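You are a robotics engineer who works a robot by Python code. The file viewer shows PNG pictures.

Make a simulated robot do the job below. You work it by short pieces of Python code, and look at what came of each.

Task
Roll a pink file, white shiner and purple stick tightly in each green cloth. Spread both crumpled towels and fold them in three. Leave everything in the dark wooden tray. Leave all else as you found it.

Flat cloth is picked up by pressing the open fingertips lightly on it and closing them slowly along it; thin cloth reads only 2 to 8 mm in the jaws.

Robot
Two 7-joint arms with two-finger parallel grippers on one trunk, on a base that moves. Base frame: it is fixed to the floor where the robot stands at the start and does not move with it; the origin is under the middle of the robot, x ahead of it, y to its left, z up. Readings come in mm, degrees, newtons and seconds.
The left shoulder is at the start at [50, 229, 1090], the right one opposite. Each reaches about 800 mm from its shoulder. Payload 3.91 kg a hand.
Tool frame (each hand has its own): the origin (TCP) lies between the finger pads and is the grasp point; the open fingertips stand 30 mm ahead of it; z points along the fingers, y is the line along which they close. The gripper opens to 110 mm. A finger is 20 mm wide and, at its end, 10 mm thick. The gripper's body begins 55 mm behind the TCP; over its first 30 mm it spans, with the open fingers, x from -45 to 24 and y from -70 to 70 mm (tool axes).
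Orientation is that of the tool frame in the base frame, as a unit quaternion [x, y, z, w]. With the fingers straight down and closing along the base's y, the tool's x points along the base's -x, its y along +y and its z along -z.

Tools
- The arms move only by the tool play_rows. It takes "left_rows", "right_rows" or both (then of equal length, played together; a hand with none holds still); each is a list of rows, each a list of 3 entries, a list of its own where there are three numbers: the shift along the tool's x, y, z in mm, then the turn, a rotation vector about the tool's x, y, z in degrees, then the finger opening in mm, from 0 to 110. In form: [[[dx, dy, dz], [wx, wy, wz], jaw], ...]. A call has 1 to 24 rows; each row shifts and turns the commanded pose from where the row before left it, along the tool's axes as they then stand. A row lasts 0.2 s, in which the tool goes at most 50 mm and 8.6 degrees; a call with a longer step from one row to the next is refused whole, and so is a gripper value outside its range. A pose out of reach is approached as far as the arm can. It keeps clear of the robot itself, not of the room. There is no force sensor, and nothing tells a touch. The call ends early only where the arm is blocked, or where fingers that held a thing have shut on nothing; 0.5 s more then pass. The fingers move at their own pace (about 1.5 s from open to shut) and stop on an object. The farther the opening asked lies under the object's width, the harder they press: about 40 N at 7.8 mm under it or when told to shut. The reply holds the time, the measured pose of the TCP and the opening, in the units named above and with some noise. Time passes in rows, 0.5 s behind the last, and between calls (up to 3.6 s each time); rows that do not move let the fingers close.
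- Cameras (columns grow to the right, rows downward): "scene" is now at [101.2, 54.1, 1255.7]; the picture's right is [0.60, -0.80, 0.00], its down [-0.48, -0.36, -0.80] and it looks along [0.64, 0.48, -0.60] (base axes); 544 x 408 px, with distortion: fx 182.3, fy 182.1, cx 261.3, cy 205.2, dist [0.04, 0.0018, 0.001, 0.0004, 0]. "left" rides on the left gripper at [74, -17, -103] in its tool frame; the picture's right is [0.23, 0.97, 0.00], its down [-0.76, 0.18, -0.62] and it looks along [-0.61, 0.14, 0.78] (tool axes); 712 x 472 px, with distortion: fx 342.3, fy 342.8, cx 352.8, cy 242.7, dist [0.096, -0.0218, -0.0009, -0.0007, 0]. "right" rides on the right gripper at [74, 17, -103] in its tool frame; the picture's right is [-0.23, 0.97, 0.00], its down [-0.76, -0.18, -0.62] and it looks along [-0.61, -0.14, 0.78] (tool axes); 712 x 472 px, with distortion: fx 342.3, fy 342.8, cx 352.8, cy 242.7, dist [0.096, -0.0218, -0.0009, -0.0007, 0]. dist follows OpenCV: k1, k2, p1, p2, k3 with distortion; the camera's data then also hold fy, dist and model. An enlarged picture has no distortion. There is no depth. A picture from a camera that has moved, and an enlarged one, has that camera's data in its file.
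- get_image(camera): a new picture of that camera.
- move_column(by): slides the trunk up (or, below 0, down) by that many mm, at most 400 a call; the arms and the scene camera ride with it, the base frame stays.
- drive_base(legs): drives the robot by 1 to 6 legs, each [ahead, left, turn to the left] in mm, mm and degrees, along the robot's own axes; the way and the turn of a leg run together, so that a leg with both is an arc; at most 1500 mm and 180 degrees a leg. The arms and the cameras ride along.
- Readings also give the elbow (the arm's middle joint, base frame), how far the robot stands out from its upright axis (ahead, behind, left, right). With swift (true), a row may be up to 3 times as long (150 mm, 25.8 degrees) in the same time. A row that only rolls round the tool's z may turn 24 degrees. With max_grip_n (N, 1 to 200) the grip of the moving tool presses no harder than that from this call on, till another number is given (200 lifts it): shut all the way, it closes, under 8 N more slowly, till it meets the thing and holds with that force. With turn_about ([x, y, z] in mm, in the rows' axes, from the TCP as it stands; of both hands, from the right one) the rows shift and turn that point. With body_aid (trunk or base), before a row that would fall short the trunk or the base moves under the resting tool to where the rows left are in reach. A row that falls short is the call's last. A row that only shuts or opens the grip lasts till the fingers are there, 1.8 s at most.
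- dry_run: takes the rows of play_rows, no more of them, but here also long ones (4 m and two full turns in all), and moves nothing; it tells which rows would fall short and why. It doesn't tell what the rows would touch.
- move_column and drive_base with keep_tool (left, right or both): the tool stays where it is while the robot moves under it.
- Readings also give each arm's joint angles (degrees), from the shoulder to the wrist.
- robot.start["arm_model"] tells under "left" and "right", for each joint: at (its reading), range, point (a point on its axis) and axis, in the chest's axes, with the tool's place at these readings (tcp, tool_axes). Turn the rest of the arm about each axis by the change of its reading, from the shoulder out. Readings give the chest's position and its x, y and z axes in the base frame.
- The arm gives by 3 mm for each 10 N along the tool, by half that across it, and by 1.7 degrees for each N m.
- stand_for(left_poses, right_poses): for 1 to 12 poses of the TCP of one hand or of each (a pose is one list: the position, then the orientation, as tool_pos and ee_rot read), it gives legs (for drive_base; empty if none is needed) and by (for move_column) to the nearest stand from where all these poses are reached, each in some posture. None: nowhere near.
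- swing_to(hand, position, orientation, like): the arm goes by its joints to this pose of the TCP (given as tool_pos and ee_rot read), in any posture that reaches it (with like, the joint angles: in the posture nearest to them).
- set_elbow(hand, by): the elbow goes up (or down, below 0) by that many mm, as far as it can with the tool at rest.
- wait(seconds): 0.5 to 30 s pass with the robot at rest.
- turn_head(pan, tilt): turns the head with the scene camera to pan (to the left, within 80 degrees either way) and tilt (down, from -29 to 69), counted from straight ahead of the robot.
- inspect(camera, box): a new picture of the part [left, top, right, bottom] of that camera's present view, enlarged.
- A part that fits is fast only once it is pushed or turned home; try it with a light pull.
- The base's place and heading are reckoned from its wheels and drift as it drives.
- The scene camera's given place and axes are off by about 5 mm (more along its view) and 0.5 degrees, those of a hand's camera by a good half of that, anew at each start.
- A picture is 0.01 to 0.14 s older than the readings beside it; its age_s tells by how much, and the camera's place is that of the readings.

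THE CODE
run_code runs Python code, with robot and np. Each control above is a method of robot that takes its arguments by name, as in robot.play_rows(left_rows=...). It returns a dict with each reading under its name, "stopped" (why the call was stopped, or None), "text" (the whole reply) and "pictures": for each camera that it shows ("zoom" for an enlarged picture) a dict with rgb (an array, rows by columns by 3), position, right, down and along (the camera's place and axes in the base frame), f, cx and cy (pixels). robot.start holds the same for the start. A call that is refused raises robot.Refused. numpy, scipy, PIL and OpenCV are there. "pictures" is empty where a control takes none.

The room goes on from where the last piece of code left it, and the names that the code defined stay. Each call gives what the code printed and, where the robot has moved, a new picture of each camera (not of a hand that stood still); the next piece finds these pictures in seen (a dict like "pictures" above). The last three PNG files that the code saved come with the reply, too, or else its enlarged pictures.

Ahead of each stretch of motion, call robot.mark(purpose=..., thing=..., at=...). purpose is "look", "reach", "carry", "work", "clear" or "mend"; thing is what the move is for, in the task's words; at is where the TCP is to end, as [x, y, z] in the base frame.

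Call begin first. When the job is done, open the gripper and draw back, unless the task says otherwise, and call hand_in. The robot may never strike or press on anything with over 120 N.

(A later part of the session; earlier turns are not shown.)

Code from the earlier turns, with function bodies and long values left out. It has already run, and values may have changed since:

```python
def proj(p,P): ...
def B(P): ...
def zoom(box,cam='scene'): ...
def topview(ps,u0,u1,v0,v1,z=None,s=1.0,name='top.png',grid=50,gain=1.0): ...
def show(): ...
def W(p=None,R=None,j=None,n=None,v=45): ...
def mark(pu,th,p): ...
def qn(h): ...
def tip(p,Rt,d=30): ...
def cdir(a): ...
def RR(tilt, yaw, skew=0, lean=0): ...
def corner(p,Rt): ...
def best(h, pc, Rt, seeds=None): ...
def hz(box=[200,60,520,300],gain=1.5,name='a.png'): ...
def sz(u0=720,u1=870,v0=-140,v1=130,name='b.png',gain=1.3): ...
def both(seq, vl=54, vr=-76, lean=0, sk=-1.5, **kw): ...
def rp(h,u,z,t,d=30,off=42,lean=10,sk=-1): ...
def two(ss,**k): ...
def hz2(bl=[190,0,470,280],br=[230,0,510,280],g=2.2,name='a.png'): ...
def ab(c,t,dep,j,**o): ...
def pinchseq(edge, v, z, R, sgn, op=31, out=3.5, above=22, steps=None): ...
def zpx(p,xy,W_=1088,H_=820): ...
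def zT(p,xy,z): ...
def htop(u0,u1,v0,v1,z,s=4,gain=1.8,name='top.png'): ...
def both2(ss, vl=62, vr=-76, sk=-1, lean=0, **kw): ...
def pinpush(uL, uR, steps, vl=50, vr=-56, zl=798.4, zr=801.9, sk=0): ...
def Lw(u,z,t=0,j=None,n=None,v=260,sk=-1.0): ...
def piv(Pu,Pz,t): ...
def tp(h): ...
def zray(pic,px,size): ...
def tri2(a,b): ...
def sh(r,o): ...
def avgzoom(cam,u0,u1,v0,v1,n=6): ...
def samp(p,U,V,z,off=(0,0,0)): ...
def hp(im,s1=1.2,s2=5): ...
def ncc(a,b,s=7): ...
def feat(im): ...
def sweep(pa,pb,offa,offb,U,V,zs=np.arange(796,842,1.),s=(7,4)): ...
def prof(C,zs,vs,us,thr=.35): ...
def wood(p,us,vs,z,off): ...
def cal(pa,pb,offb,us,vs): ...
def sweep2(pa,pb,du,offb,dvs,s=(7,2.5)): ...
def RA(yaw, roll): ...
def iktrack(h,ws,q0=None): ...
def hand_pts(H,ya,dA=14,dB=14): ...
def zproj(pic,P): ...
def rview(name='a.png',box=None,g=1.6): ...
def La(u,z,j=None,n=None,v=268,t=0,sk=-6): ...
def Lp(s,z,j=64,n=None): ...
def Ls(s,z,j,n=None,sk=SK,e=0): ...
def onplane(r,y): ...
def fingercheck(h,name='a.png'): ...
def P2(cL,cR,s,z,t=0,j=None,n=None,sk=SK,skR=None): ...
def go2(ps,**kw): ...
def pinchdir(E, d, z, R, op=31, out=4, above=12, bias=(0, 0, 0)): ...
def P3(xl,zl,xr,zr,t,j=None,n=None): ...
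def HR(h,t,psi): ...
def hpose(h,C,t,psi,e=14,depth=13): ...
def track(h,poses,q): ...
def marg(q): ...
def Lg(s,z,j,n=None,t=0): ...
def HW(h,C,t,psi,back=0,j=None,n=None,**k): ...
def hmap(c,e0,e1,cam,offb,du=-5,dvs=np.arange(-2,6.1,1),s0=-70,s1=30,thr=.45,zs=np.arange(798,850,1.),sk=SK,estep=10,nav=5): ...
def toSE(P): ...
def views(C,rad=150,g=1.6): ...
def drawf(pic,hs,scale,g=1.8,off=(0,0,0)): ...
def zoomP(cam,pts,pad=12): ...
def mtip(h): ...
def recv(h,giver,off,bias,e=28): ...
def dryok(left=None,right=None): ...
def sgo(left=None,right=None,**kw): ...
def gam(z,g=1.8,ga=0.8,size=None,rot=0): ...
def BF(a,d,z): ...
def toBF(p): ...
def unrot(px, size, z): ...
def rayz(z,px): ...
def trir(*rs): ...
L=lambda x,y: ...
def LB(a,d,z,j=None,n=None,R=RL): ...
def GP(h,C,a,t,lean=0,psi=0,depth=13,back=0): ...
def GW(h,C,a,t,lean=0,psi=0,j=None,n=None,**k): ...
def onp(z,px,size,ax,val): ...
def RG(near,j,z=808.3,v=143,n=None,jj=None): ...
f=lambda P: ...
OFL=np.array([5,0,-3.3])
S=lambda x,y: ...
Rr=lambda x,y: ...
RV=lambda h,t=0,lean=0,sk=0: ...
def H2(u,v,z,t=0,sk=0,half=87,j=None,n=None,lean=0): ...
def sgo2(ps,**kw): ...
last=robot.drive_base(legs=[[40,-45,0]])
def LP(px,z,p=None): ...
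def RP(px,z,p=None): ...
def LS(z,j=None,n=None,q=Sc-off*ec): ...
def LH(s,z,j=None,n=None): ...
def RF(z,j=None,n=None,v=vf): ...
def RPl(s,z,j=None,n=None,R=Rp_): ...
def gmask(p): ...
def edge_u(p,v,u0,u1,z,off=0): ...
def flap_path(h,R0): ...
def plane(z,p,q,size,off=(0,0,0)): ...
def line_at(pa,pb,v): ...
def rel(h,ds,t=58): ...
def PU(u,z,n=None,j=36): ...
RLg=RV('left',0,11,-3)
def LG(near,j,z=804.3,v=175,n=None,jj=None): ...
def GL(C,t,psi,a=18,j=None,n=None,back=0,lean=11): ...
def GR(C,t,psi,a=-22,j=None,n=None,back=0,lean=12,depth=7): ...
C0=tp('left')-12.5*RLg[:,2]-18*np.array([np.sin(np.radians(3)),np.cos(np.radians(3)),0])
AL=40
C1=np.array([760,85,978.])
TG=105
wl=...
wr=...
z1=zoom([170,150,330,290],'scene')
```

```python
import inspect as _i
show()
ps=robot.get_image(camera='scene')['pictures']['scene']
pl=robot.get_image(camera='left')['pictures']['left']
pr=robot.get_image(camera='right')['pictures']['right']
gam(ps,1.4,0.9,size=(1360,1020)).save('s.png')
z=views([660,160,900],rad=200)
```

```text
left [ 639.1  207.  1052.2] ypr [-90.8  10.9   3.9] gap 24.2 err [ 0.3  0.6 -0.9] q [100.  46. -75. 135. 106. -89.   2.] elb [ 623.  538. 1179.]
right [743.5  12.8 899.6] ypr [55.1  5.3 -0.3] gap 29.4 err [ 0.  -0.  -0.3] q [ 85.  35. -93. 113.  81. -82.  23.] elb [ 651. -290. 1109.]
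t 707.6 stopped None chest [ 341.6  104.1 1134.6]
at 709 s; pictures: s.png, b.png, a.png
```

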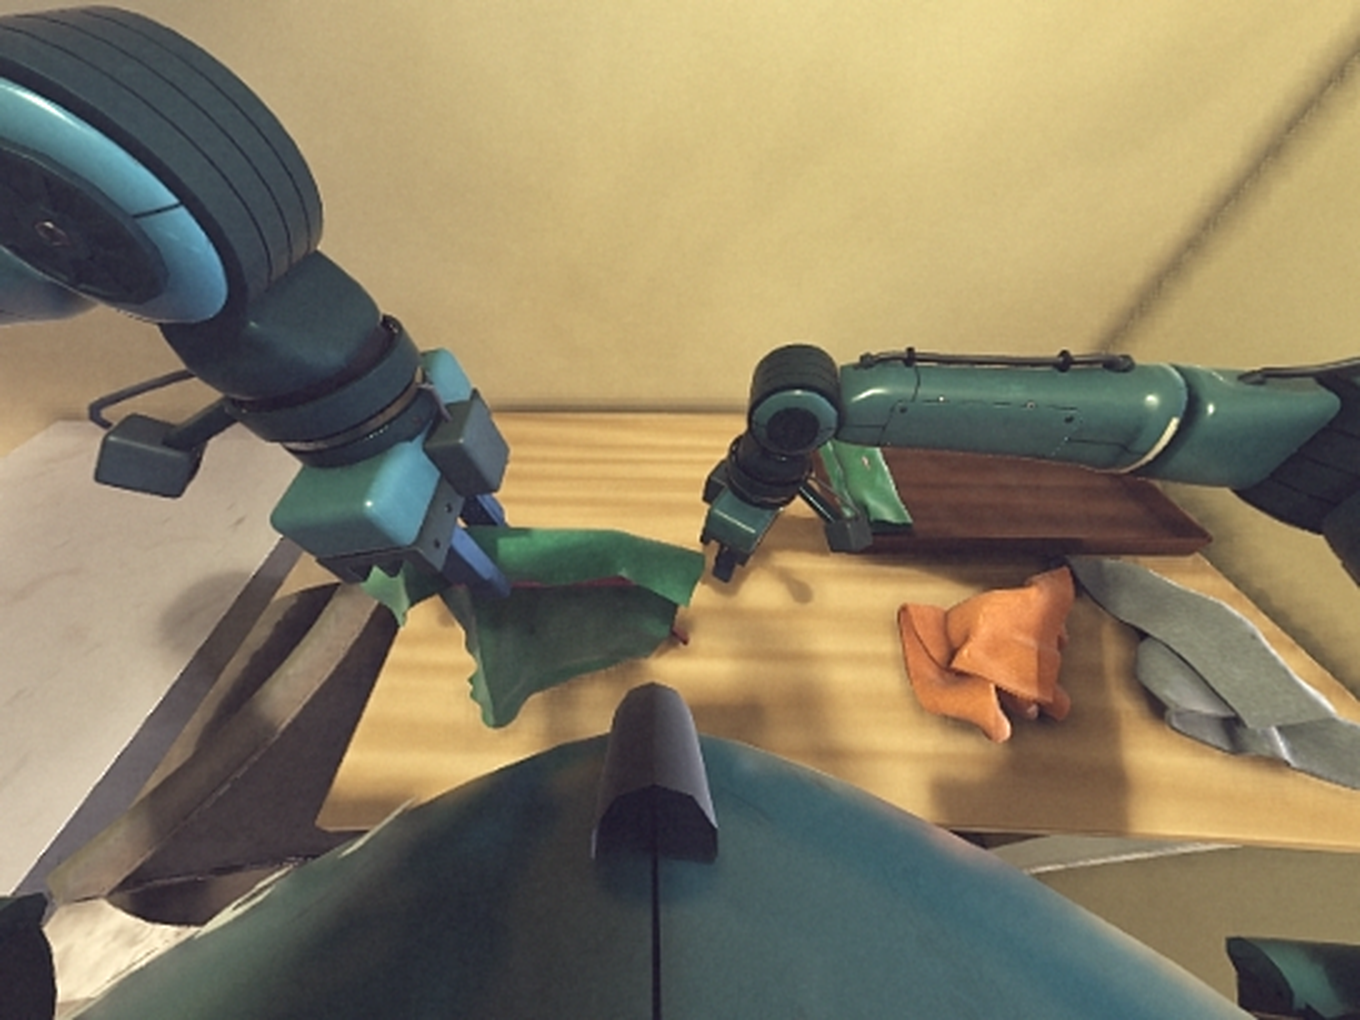

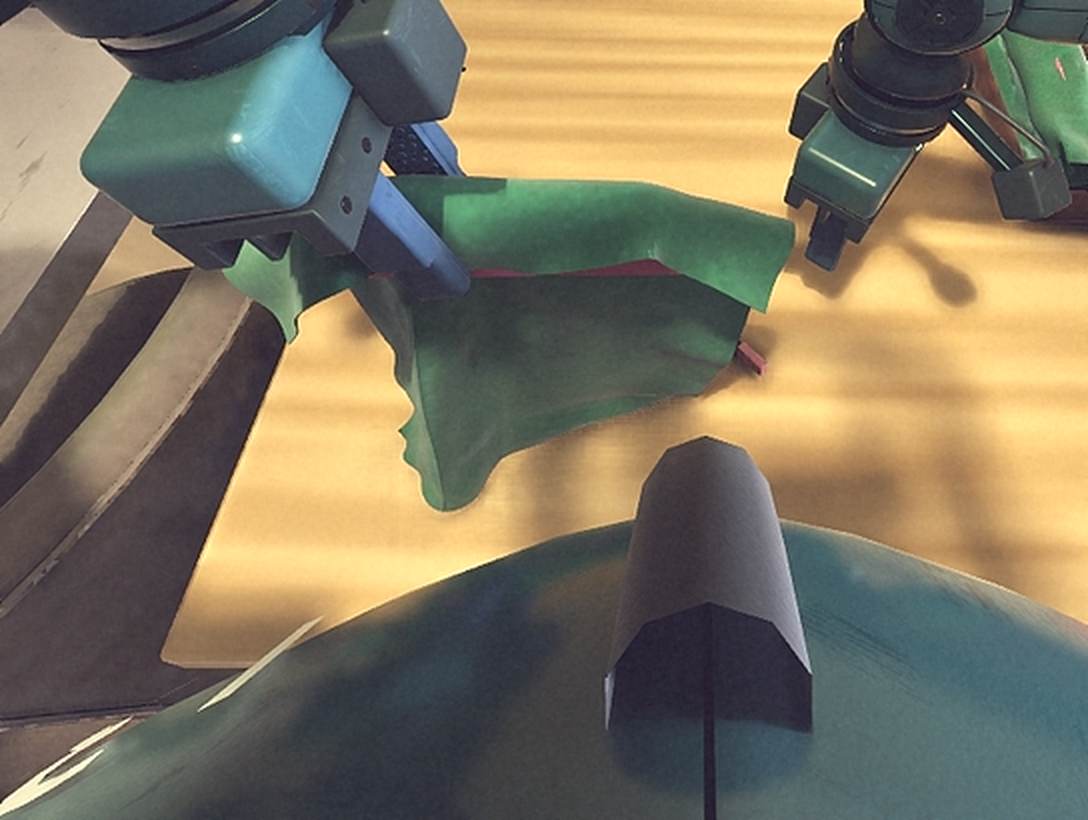

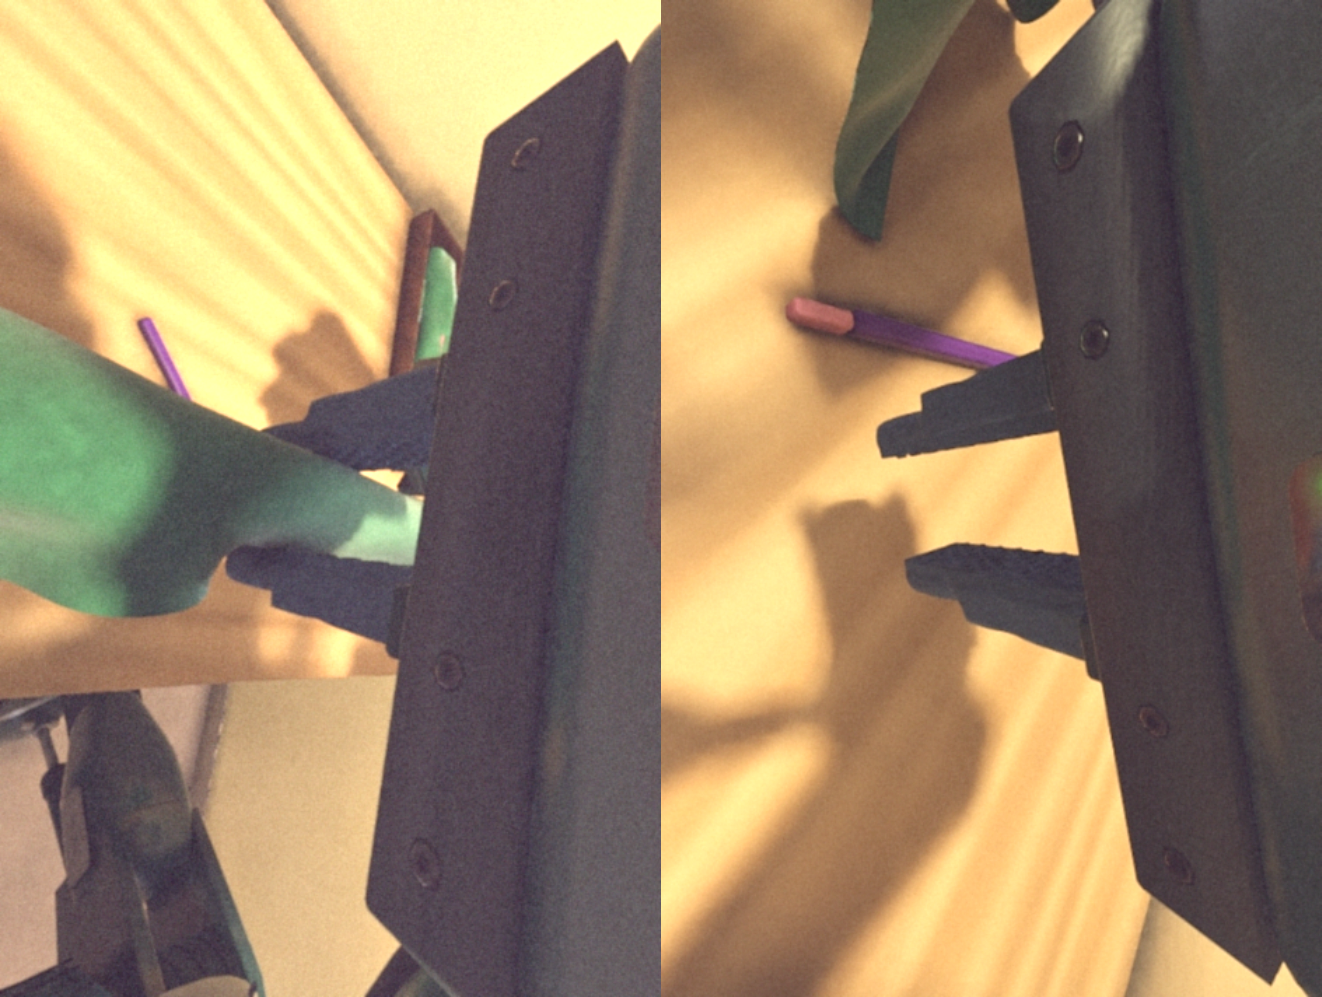

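```python
a=RP((490.7,90),807.5);b=RP((453.6,253),807.5)
print(a,b,np.degrees(np.arctan2(*(b-a)[[0,1]])))
c=LP((483,103),804)-OFL;d=LP((426,129),804)-OFL
print(c,d,np.linalg.norm(c-a))
e=(b-a)/np.linalg.norm(b-a);print('centre',a+69*e,'end',a+138*e)
gam(pr,1.6,0.8,size=(1424,944)).save('a.png')
```

```text
[683.7  58.  807.5] [769.8 144.  807.5] 45.033292140072525
[789.7 152.6 807.3] [744.5 114.6 807.3] 142.07462827683204
centre [732.5 106.8 807.5] end [781.3 155.5 807.5]
at 709 s; pictures: a.png
```

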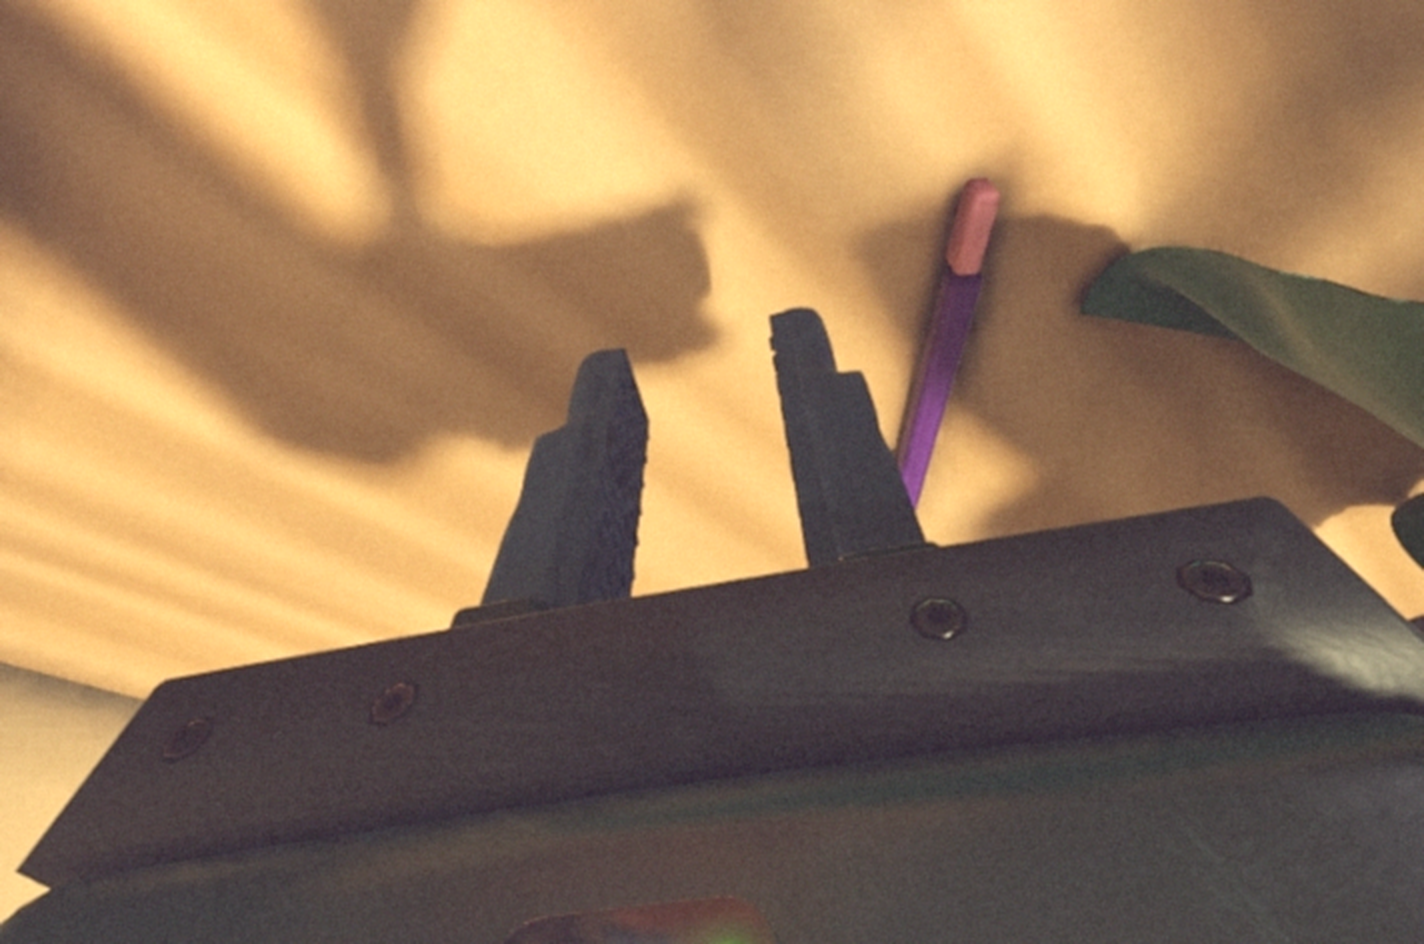

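```python
Ps=np.array([732.5,106.8,0])-38*np.array([.7071,.7071,0])
Rs=RV('right',-5,5,-45)
mark('mend','purple stick',[Ps[0],Ps[1],833])
r=sgo(right=[W(tip([Ps[0]+8,Ps[1]-14,846],Rs),Rs,28,n=3),W(tip([Ps[0]+1,Ps[1]-1,822],Rs),Rs,26,n=2)],max_grip_n=12)
pr=robot.get_image(camera='right')['pictures']['right']
gam(pr,1.6,0.8,size=(1424,944)).save('a.png');show()
```

```text
left [ 639.2  206.9 1052.1] ypr [-90.9  11.    3.9] gap 24.2 err [ 0.4  0.6 -1. ] q [100.  46. -75. 135. 106. -89.   2.] elb [ 623.  538. 1179.]
right [706.8  74.9 851.6] ypr [44.7  4.9  4.9] gap 26.5 err [ 0.2 -0.3 -0.2] q [ 78.  26. -95. 111.  77. -77.  42.] elb [ 669. -244. 1075.]
t 710.4 stopped None chest [ 341.6  104.  1135.4]
at 710 s; pictures: scene, right, a.png
```

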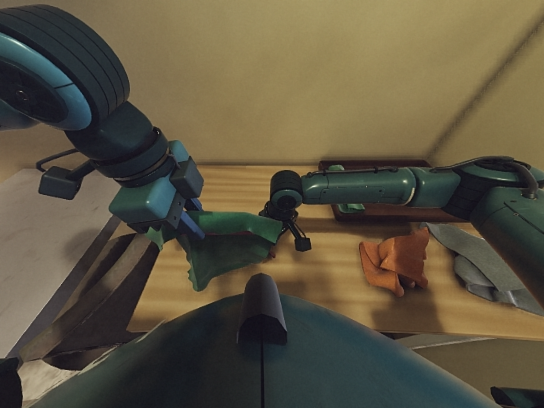

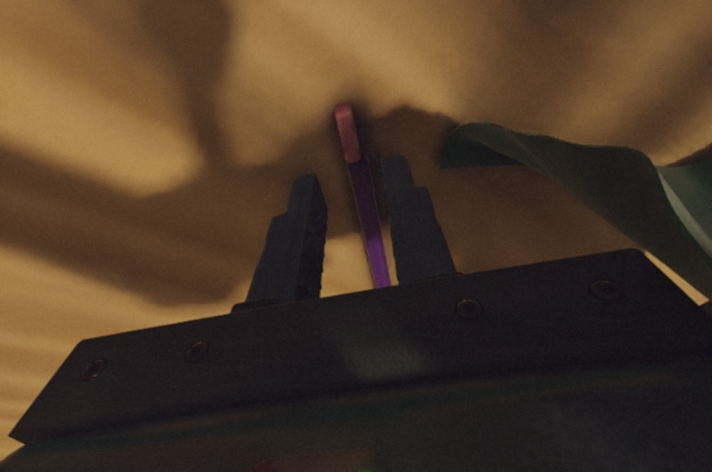

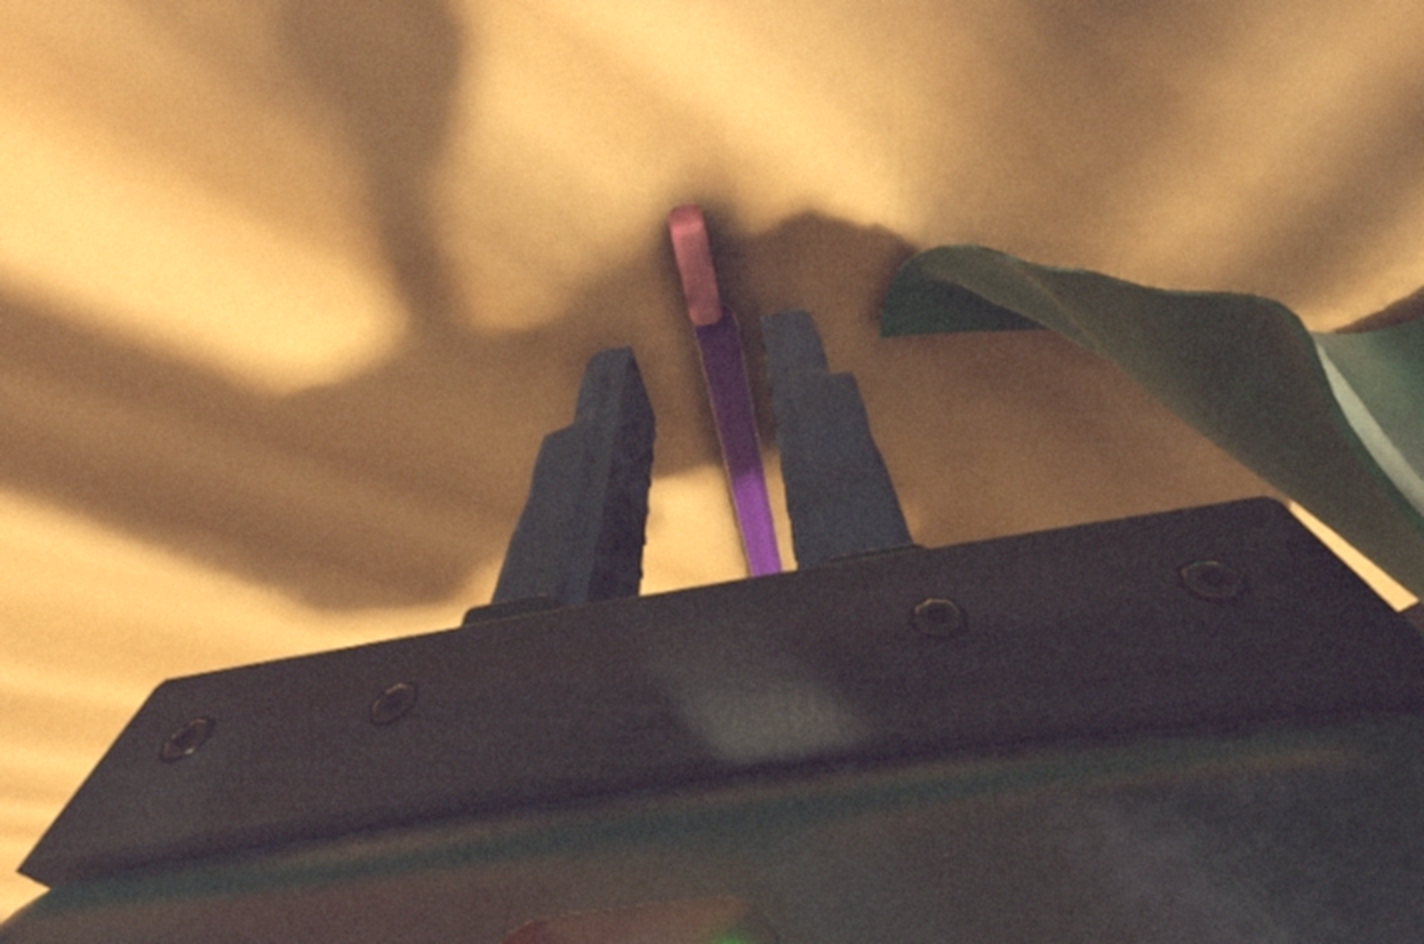

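```python
a=RP((343,104),807.5);b=RP((383,286),807.5);e=(b-a)/np.linalg.norm(b-a);print(a,b,e)
Ps=a+31*e;print(Ps)
r=sgo(right=[W(tip([Ps[0],Ps[1],803.2],Rs),Rs,22,n=2),W(j=0,n=1),W(n=2)],max_grip_n=12)
print(last['right_finger_gap'])
if last['right_finger_gap']>6:
    R1=RV('right',0,5,-15)
    mark('carry','purple stick',[790,-30,900])
    r=sgo(right=[W(tip([Ps[0]+8,Ps[1]-8,825],Rs),Rs,n=2),W(tip([790,-30,870],R1),R1,n=5)])
show();z=views([680,120,880],rad=220)
```

```text
[681.7  60.2 807.5] [766.5 140.4 807.5] [0.7 0.7 0. ]
[704.2  81.5 807.5]
9.6
left [ 639.2  207.  1052.1] ypr [-90.9  11.    3.9] gap 24.2 err [ 0.4  0.6 -1. ] q [100.  46. -75. 135. 106. -89.   2.] elb [ 623.  538. 1179.]
right [790.1 -33.6 900.1] ypr [75.3  5.1 -0.2] gap 9.6 err [ 0.8 -1.1  0.2] q [ 86.  40. -93. 104.  86. -80. -11.] elb [ 638. -310. 1116.]
t 714.4 stopped None chest [ 341.6  104.  1135.7]
at 714 s; pictures: scene, right, b.png, a.png
```

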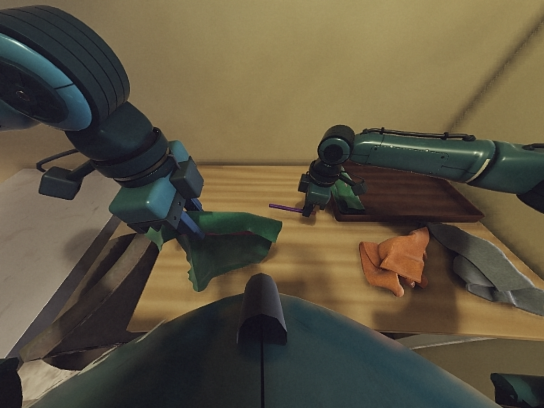

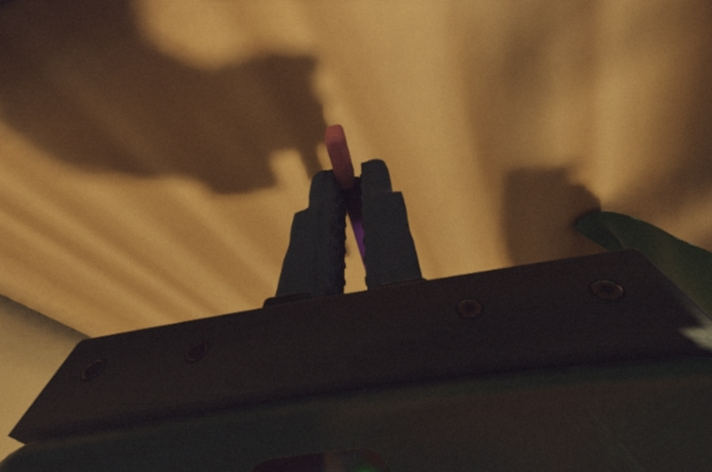

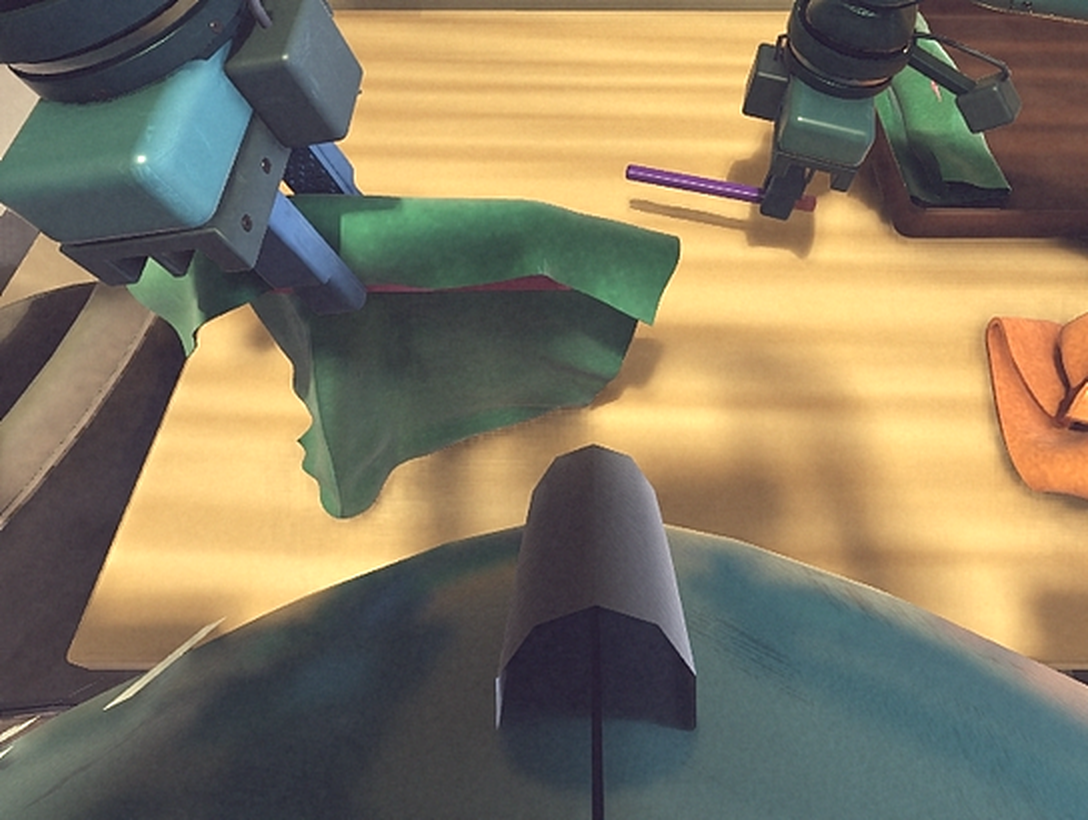

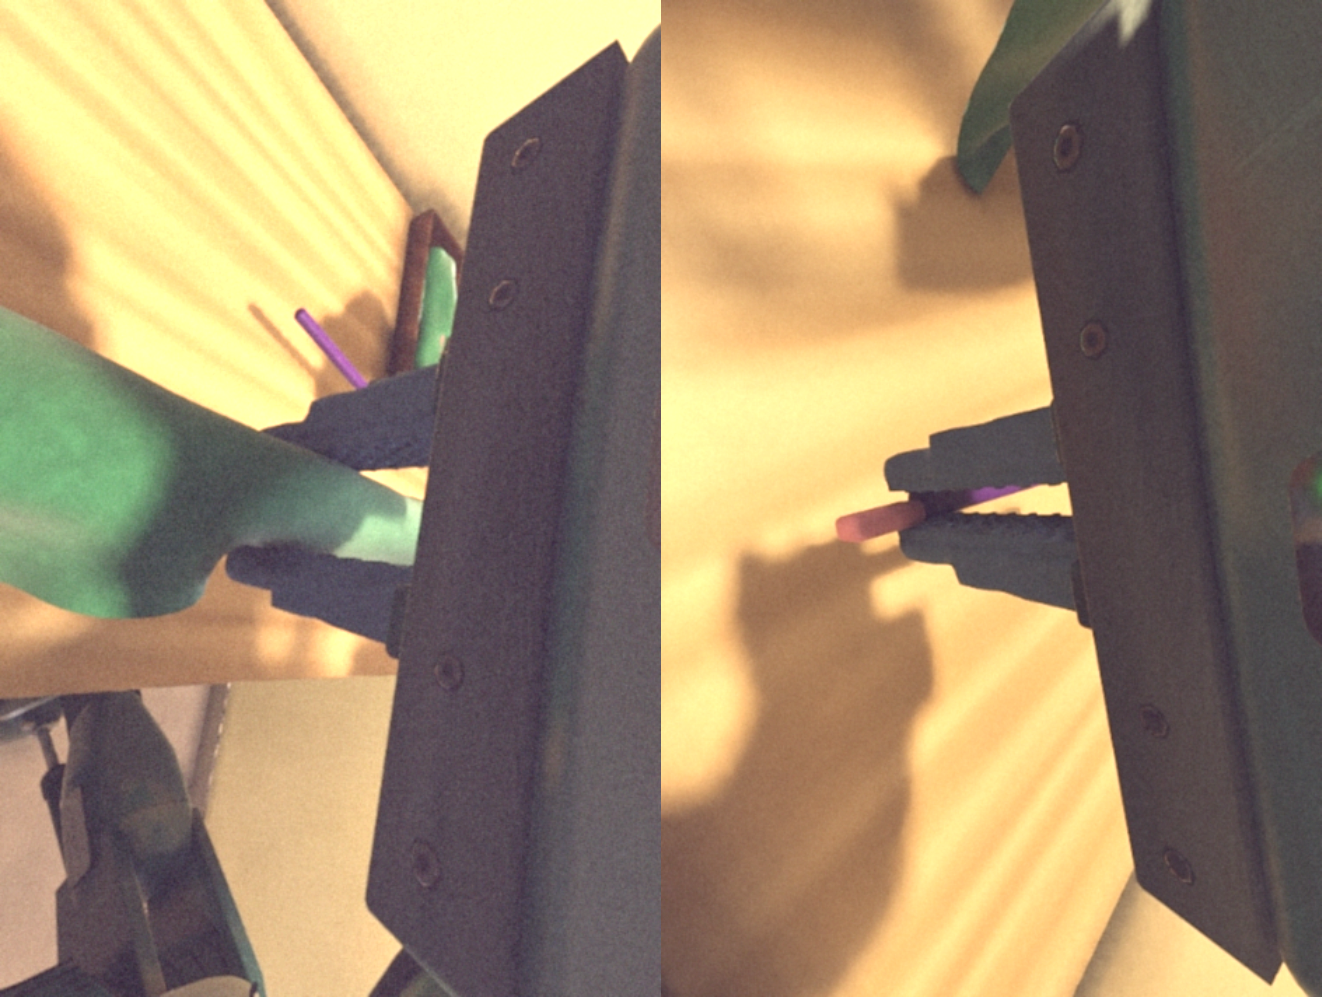

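```python
mark('work','green cloth',[770,203,955])
R1=RV('right',5,8,0)
r=sgo(left=[GL([646,185,1018],4,0,n=2),GL([700,185,975],4,0,n=3),GL([765,185,922],3,0,n=3)],right=[W(tip([815,-45,905],R1),R1,n=8)])
show();z=views([700,170,880],rad=220)
```

```text
left [764.5 205.8 938. ] ypr [-90.4  11.1   2.8] gap 24.2 err [ 0.4 -0.5 -1.2] q [ 85.  42. -87. 112.  88. -80. -19.] elb [ 641.  521. 1117.]
right [812.5 -50.  934.8] ypr [90.6  7.9 -5.4] gap 9.6 err [ 0.1 -0.8  0.2] q [ 88.  43. -90. 103.  88. -80. -30.] elb [ 627. -325. 1127.]
t 717.7 stopped None chest [ 341.4  104.1 1136. ]
at 718 s; pictures: scene, right, left, b.png, a.png
```

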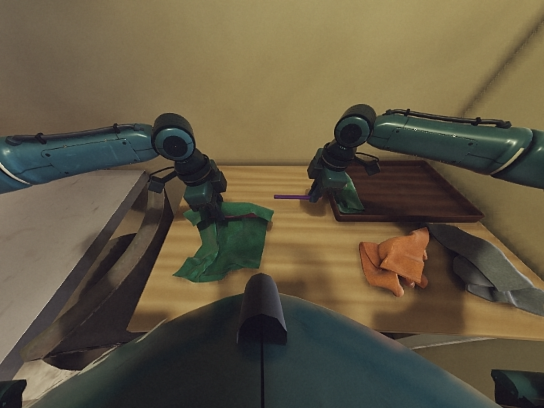

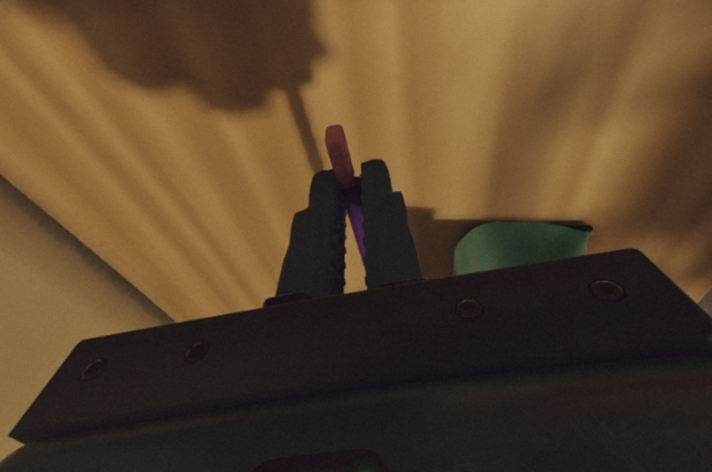

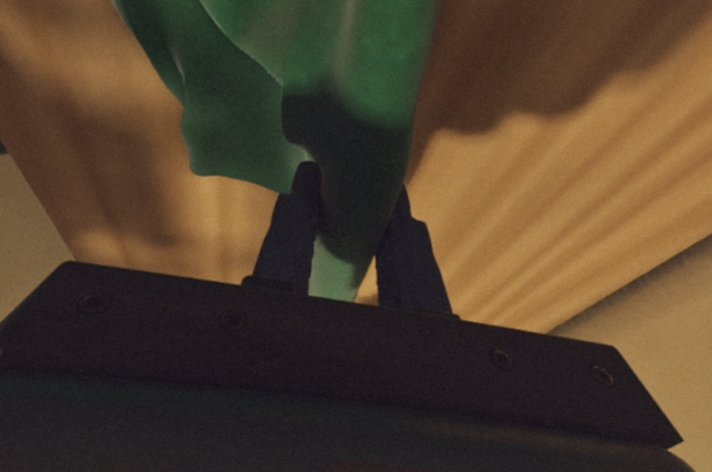

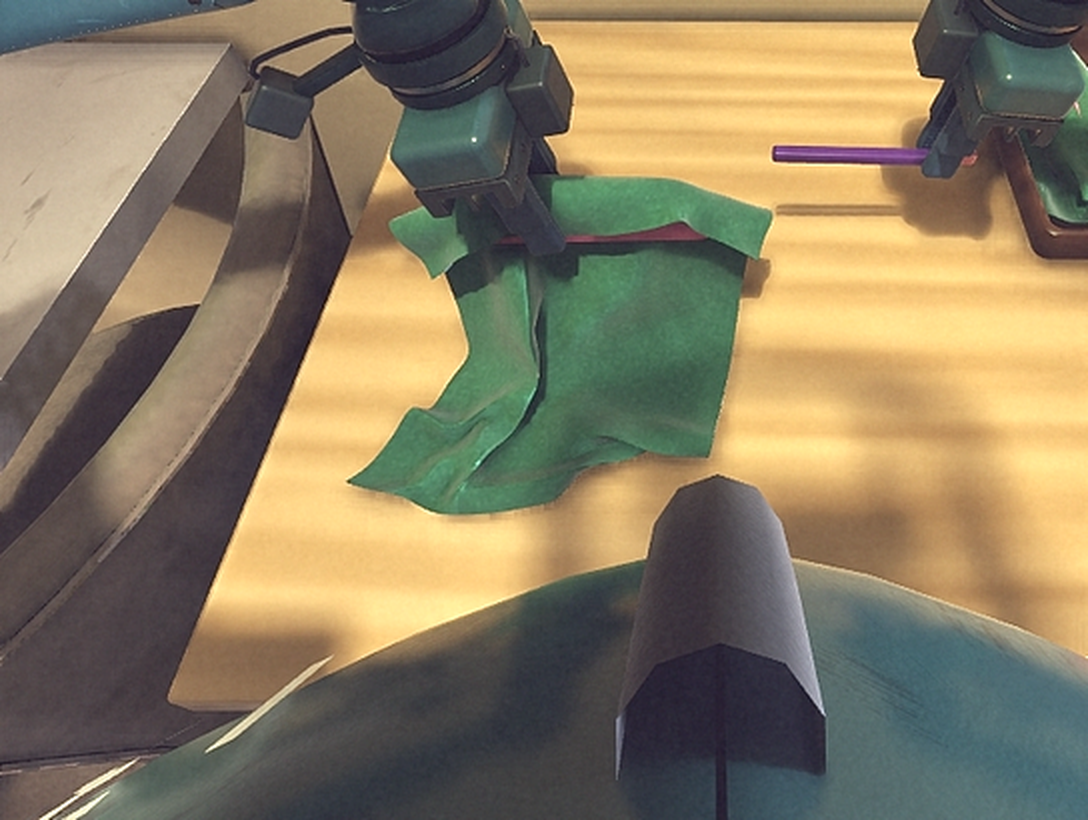

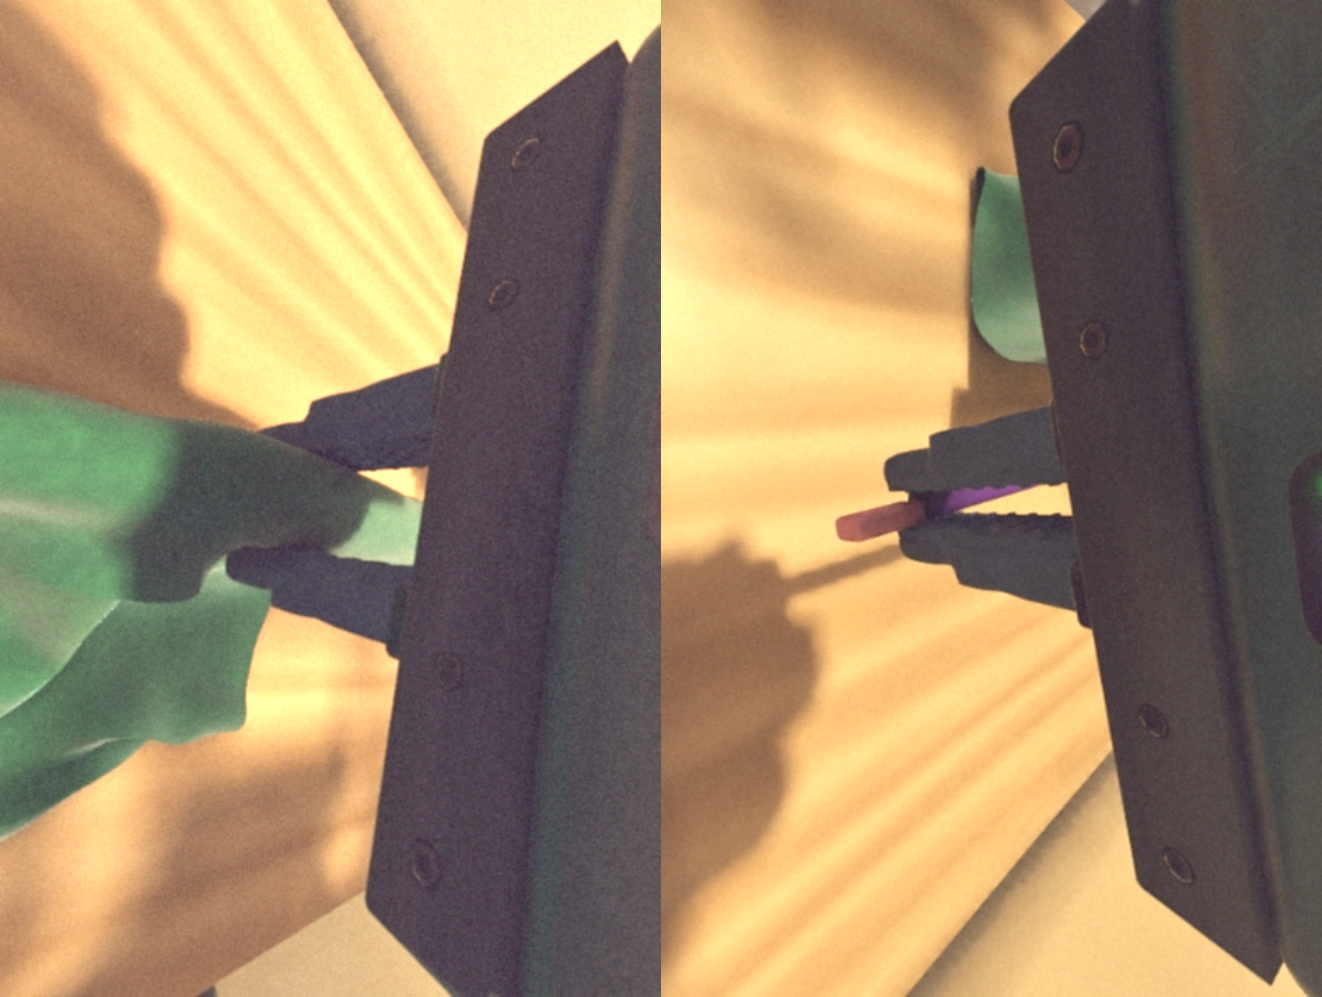

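```python
mark('work','green cloth',[885,185,850])
R1=RV('right',5,8,0)
r=sgo(left=[GL([820,176,875],2,0,n=3),GL([865,165,840],0,0,n=3),GL([885,160,826],0,0,n=2)],right=[W(tip([825,-55,905],R1),R1,n=8)])
show();z=views([770,160,830],rad=200)
```

```text
left [885.4 181.5 841.5] ypr [-90.2  10.7   0.1] gap 24.2 err [ 0.4  0.1 -1.7] q [ 78.  23. -90.  72.  87. -74. -41.] elb [ 681.  434. 1072.]
right [822.2 -60.  934.6] ypr [90.6  7.9 -5.4] gap 9.6 err [-0.3 -0.8  0. ] q [ 88.  44. -89. 101.  88. -80. -33.] elb [ 624. -327. 1126.]
t 720.8 stopped None chest [ 341.4  104.1 1135.3]
at 721 s; pictures: scene, right, left, b.png, a.png
```

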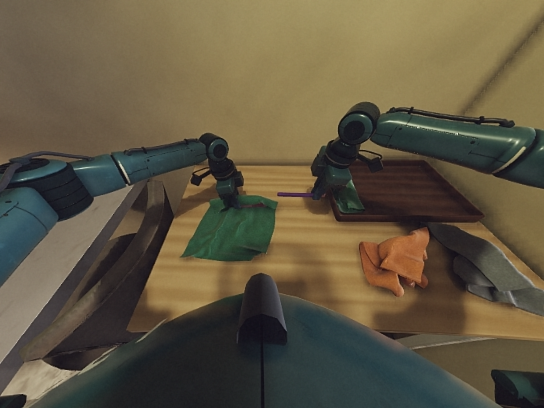

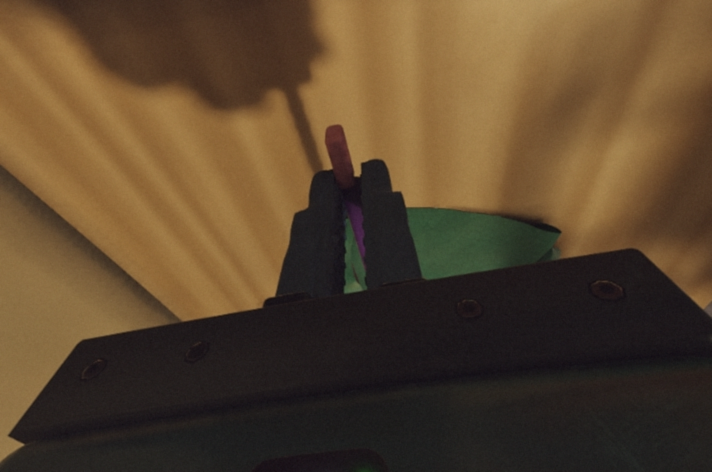

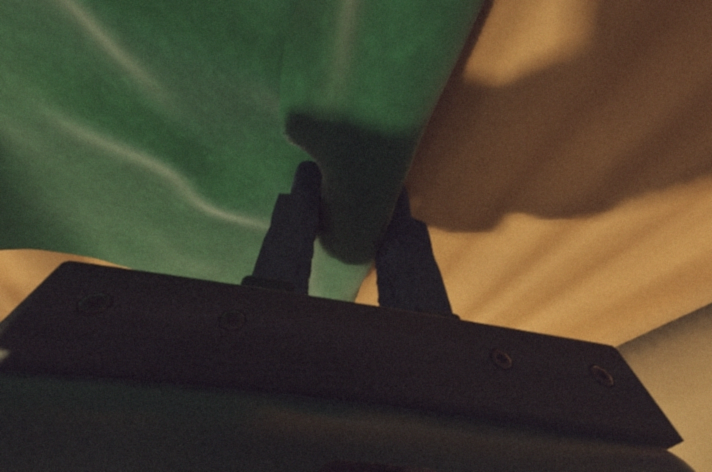

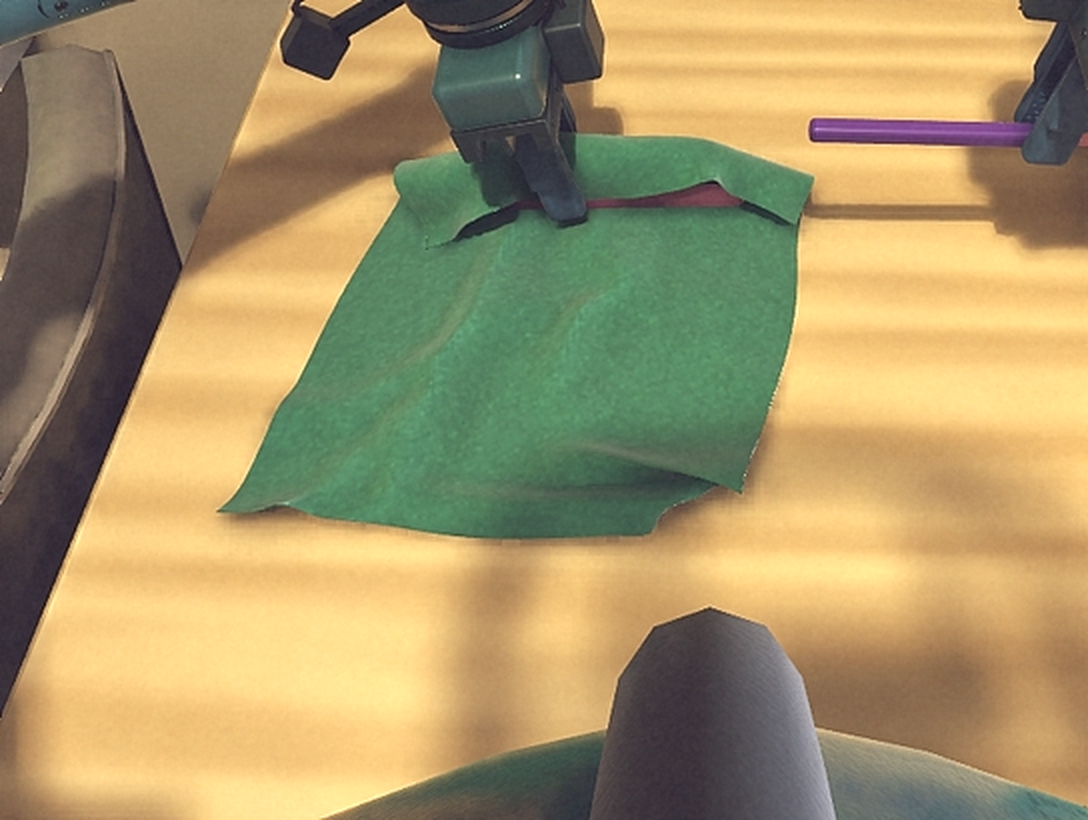

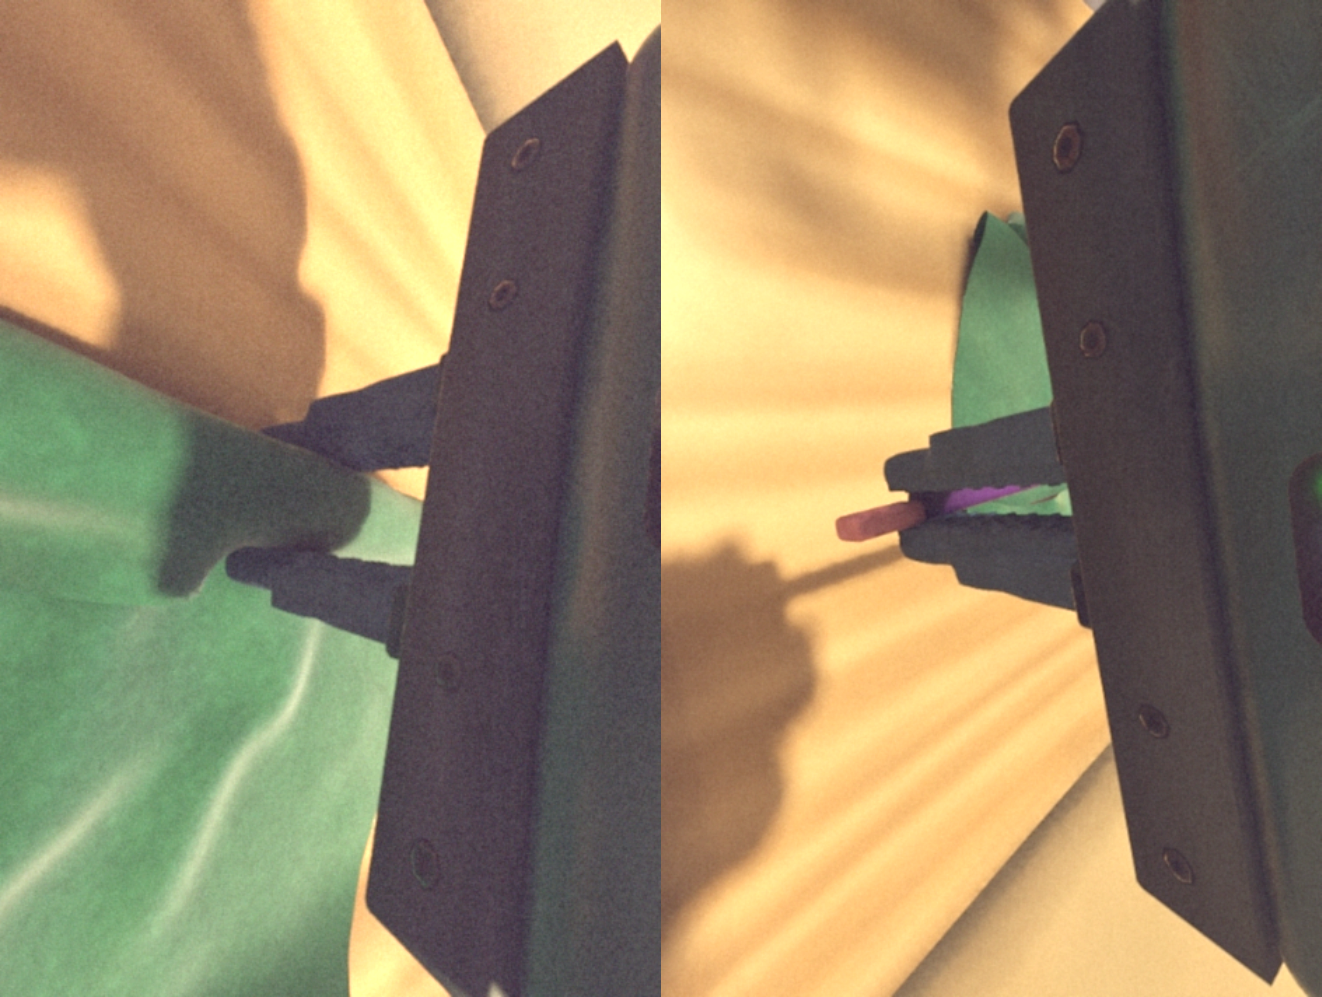

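```python
ps=robot.get_image(camera='scene')['pictures']['scene']
uv=proj(ps,[B([885,v,zz]) for v in (0,330) for zz in (780,870)]);print(uv)
z=zoom([200,175,290,235]);gam(z,1.7,0.85,size=(1200,800)).save('a.png')
z2=zoom([170,170,310,275])
topview([z2],620,940,-30,350,z=803,s=2.5,name='top.png',grid=20,gain=1.5)
```

```text
[[288.  209.4]
 [290.9 191.5]
 [196.9 210.3]
 [189.6 192.3]]
at 721 s; pictures: a.png, top.png
```

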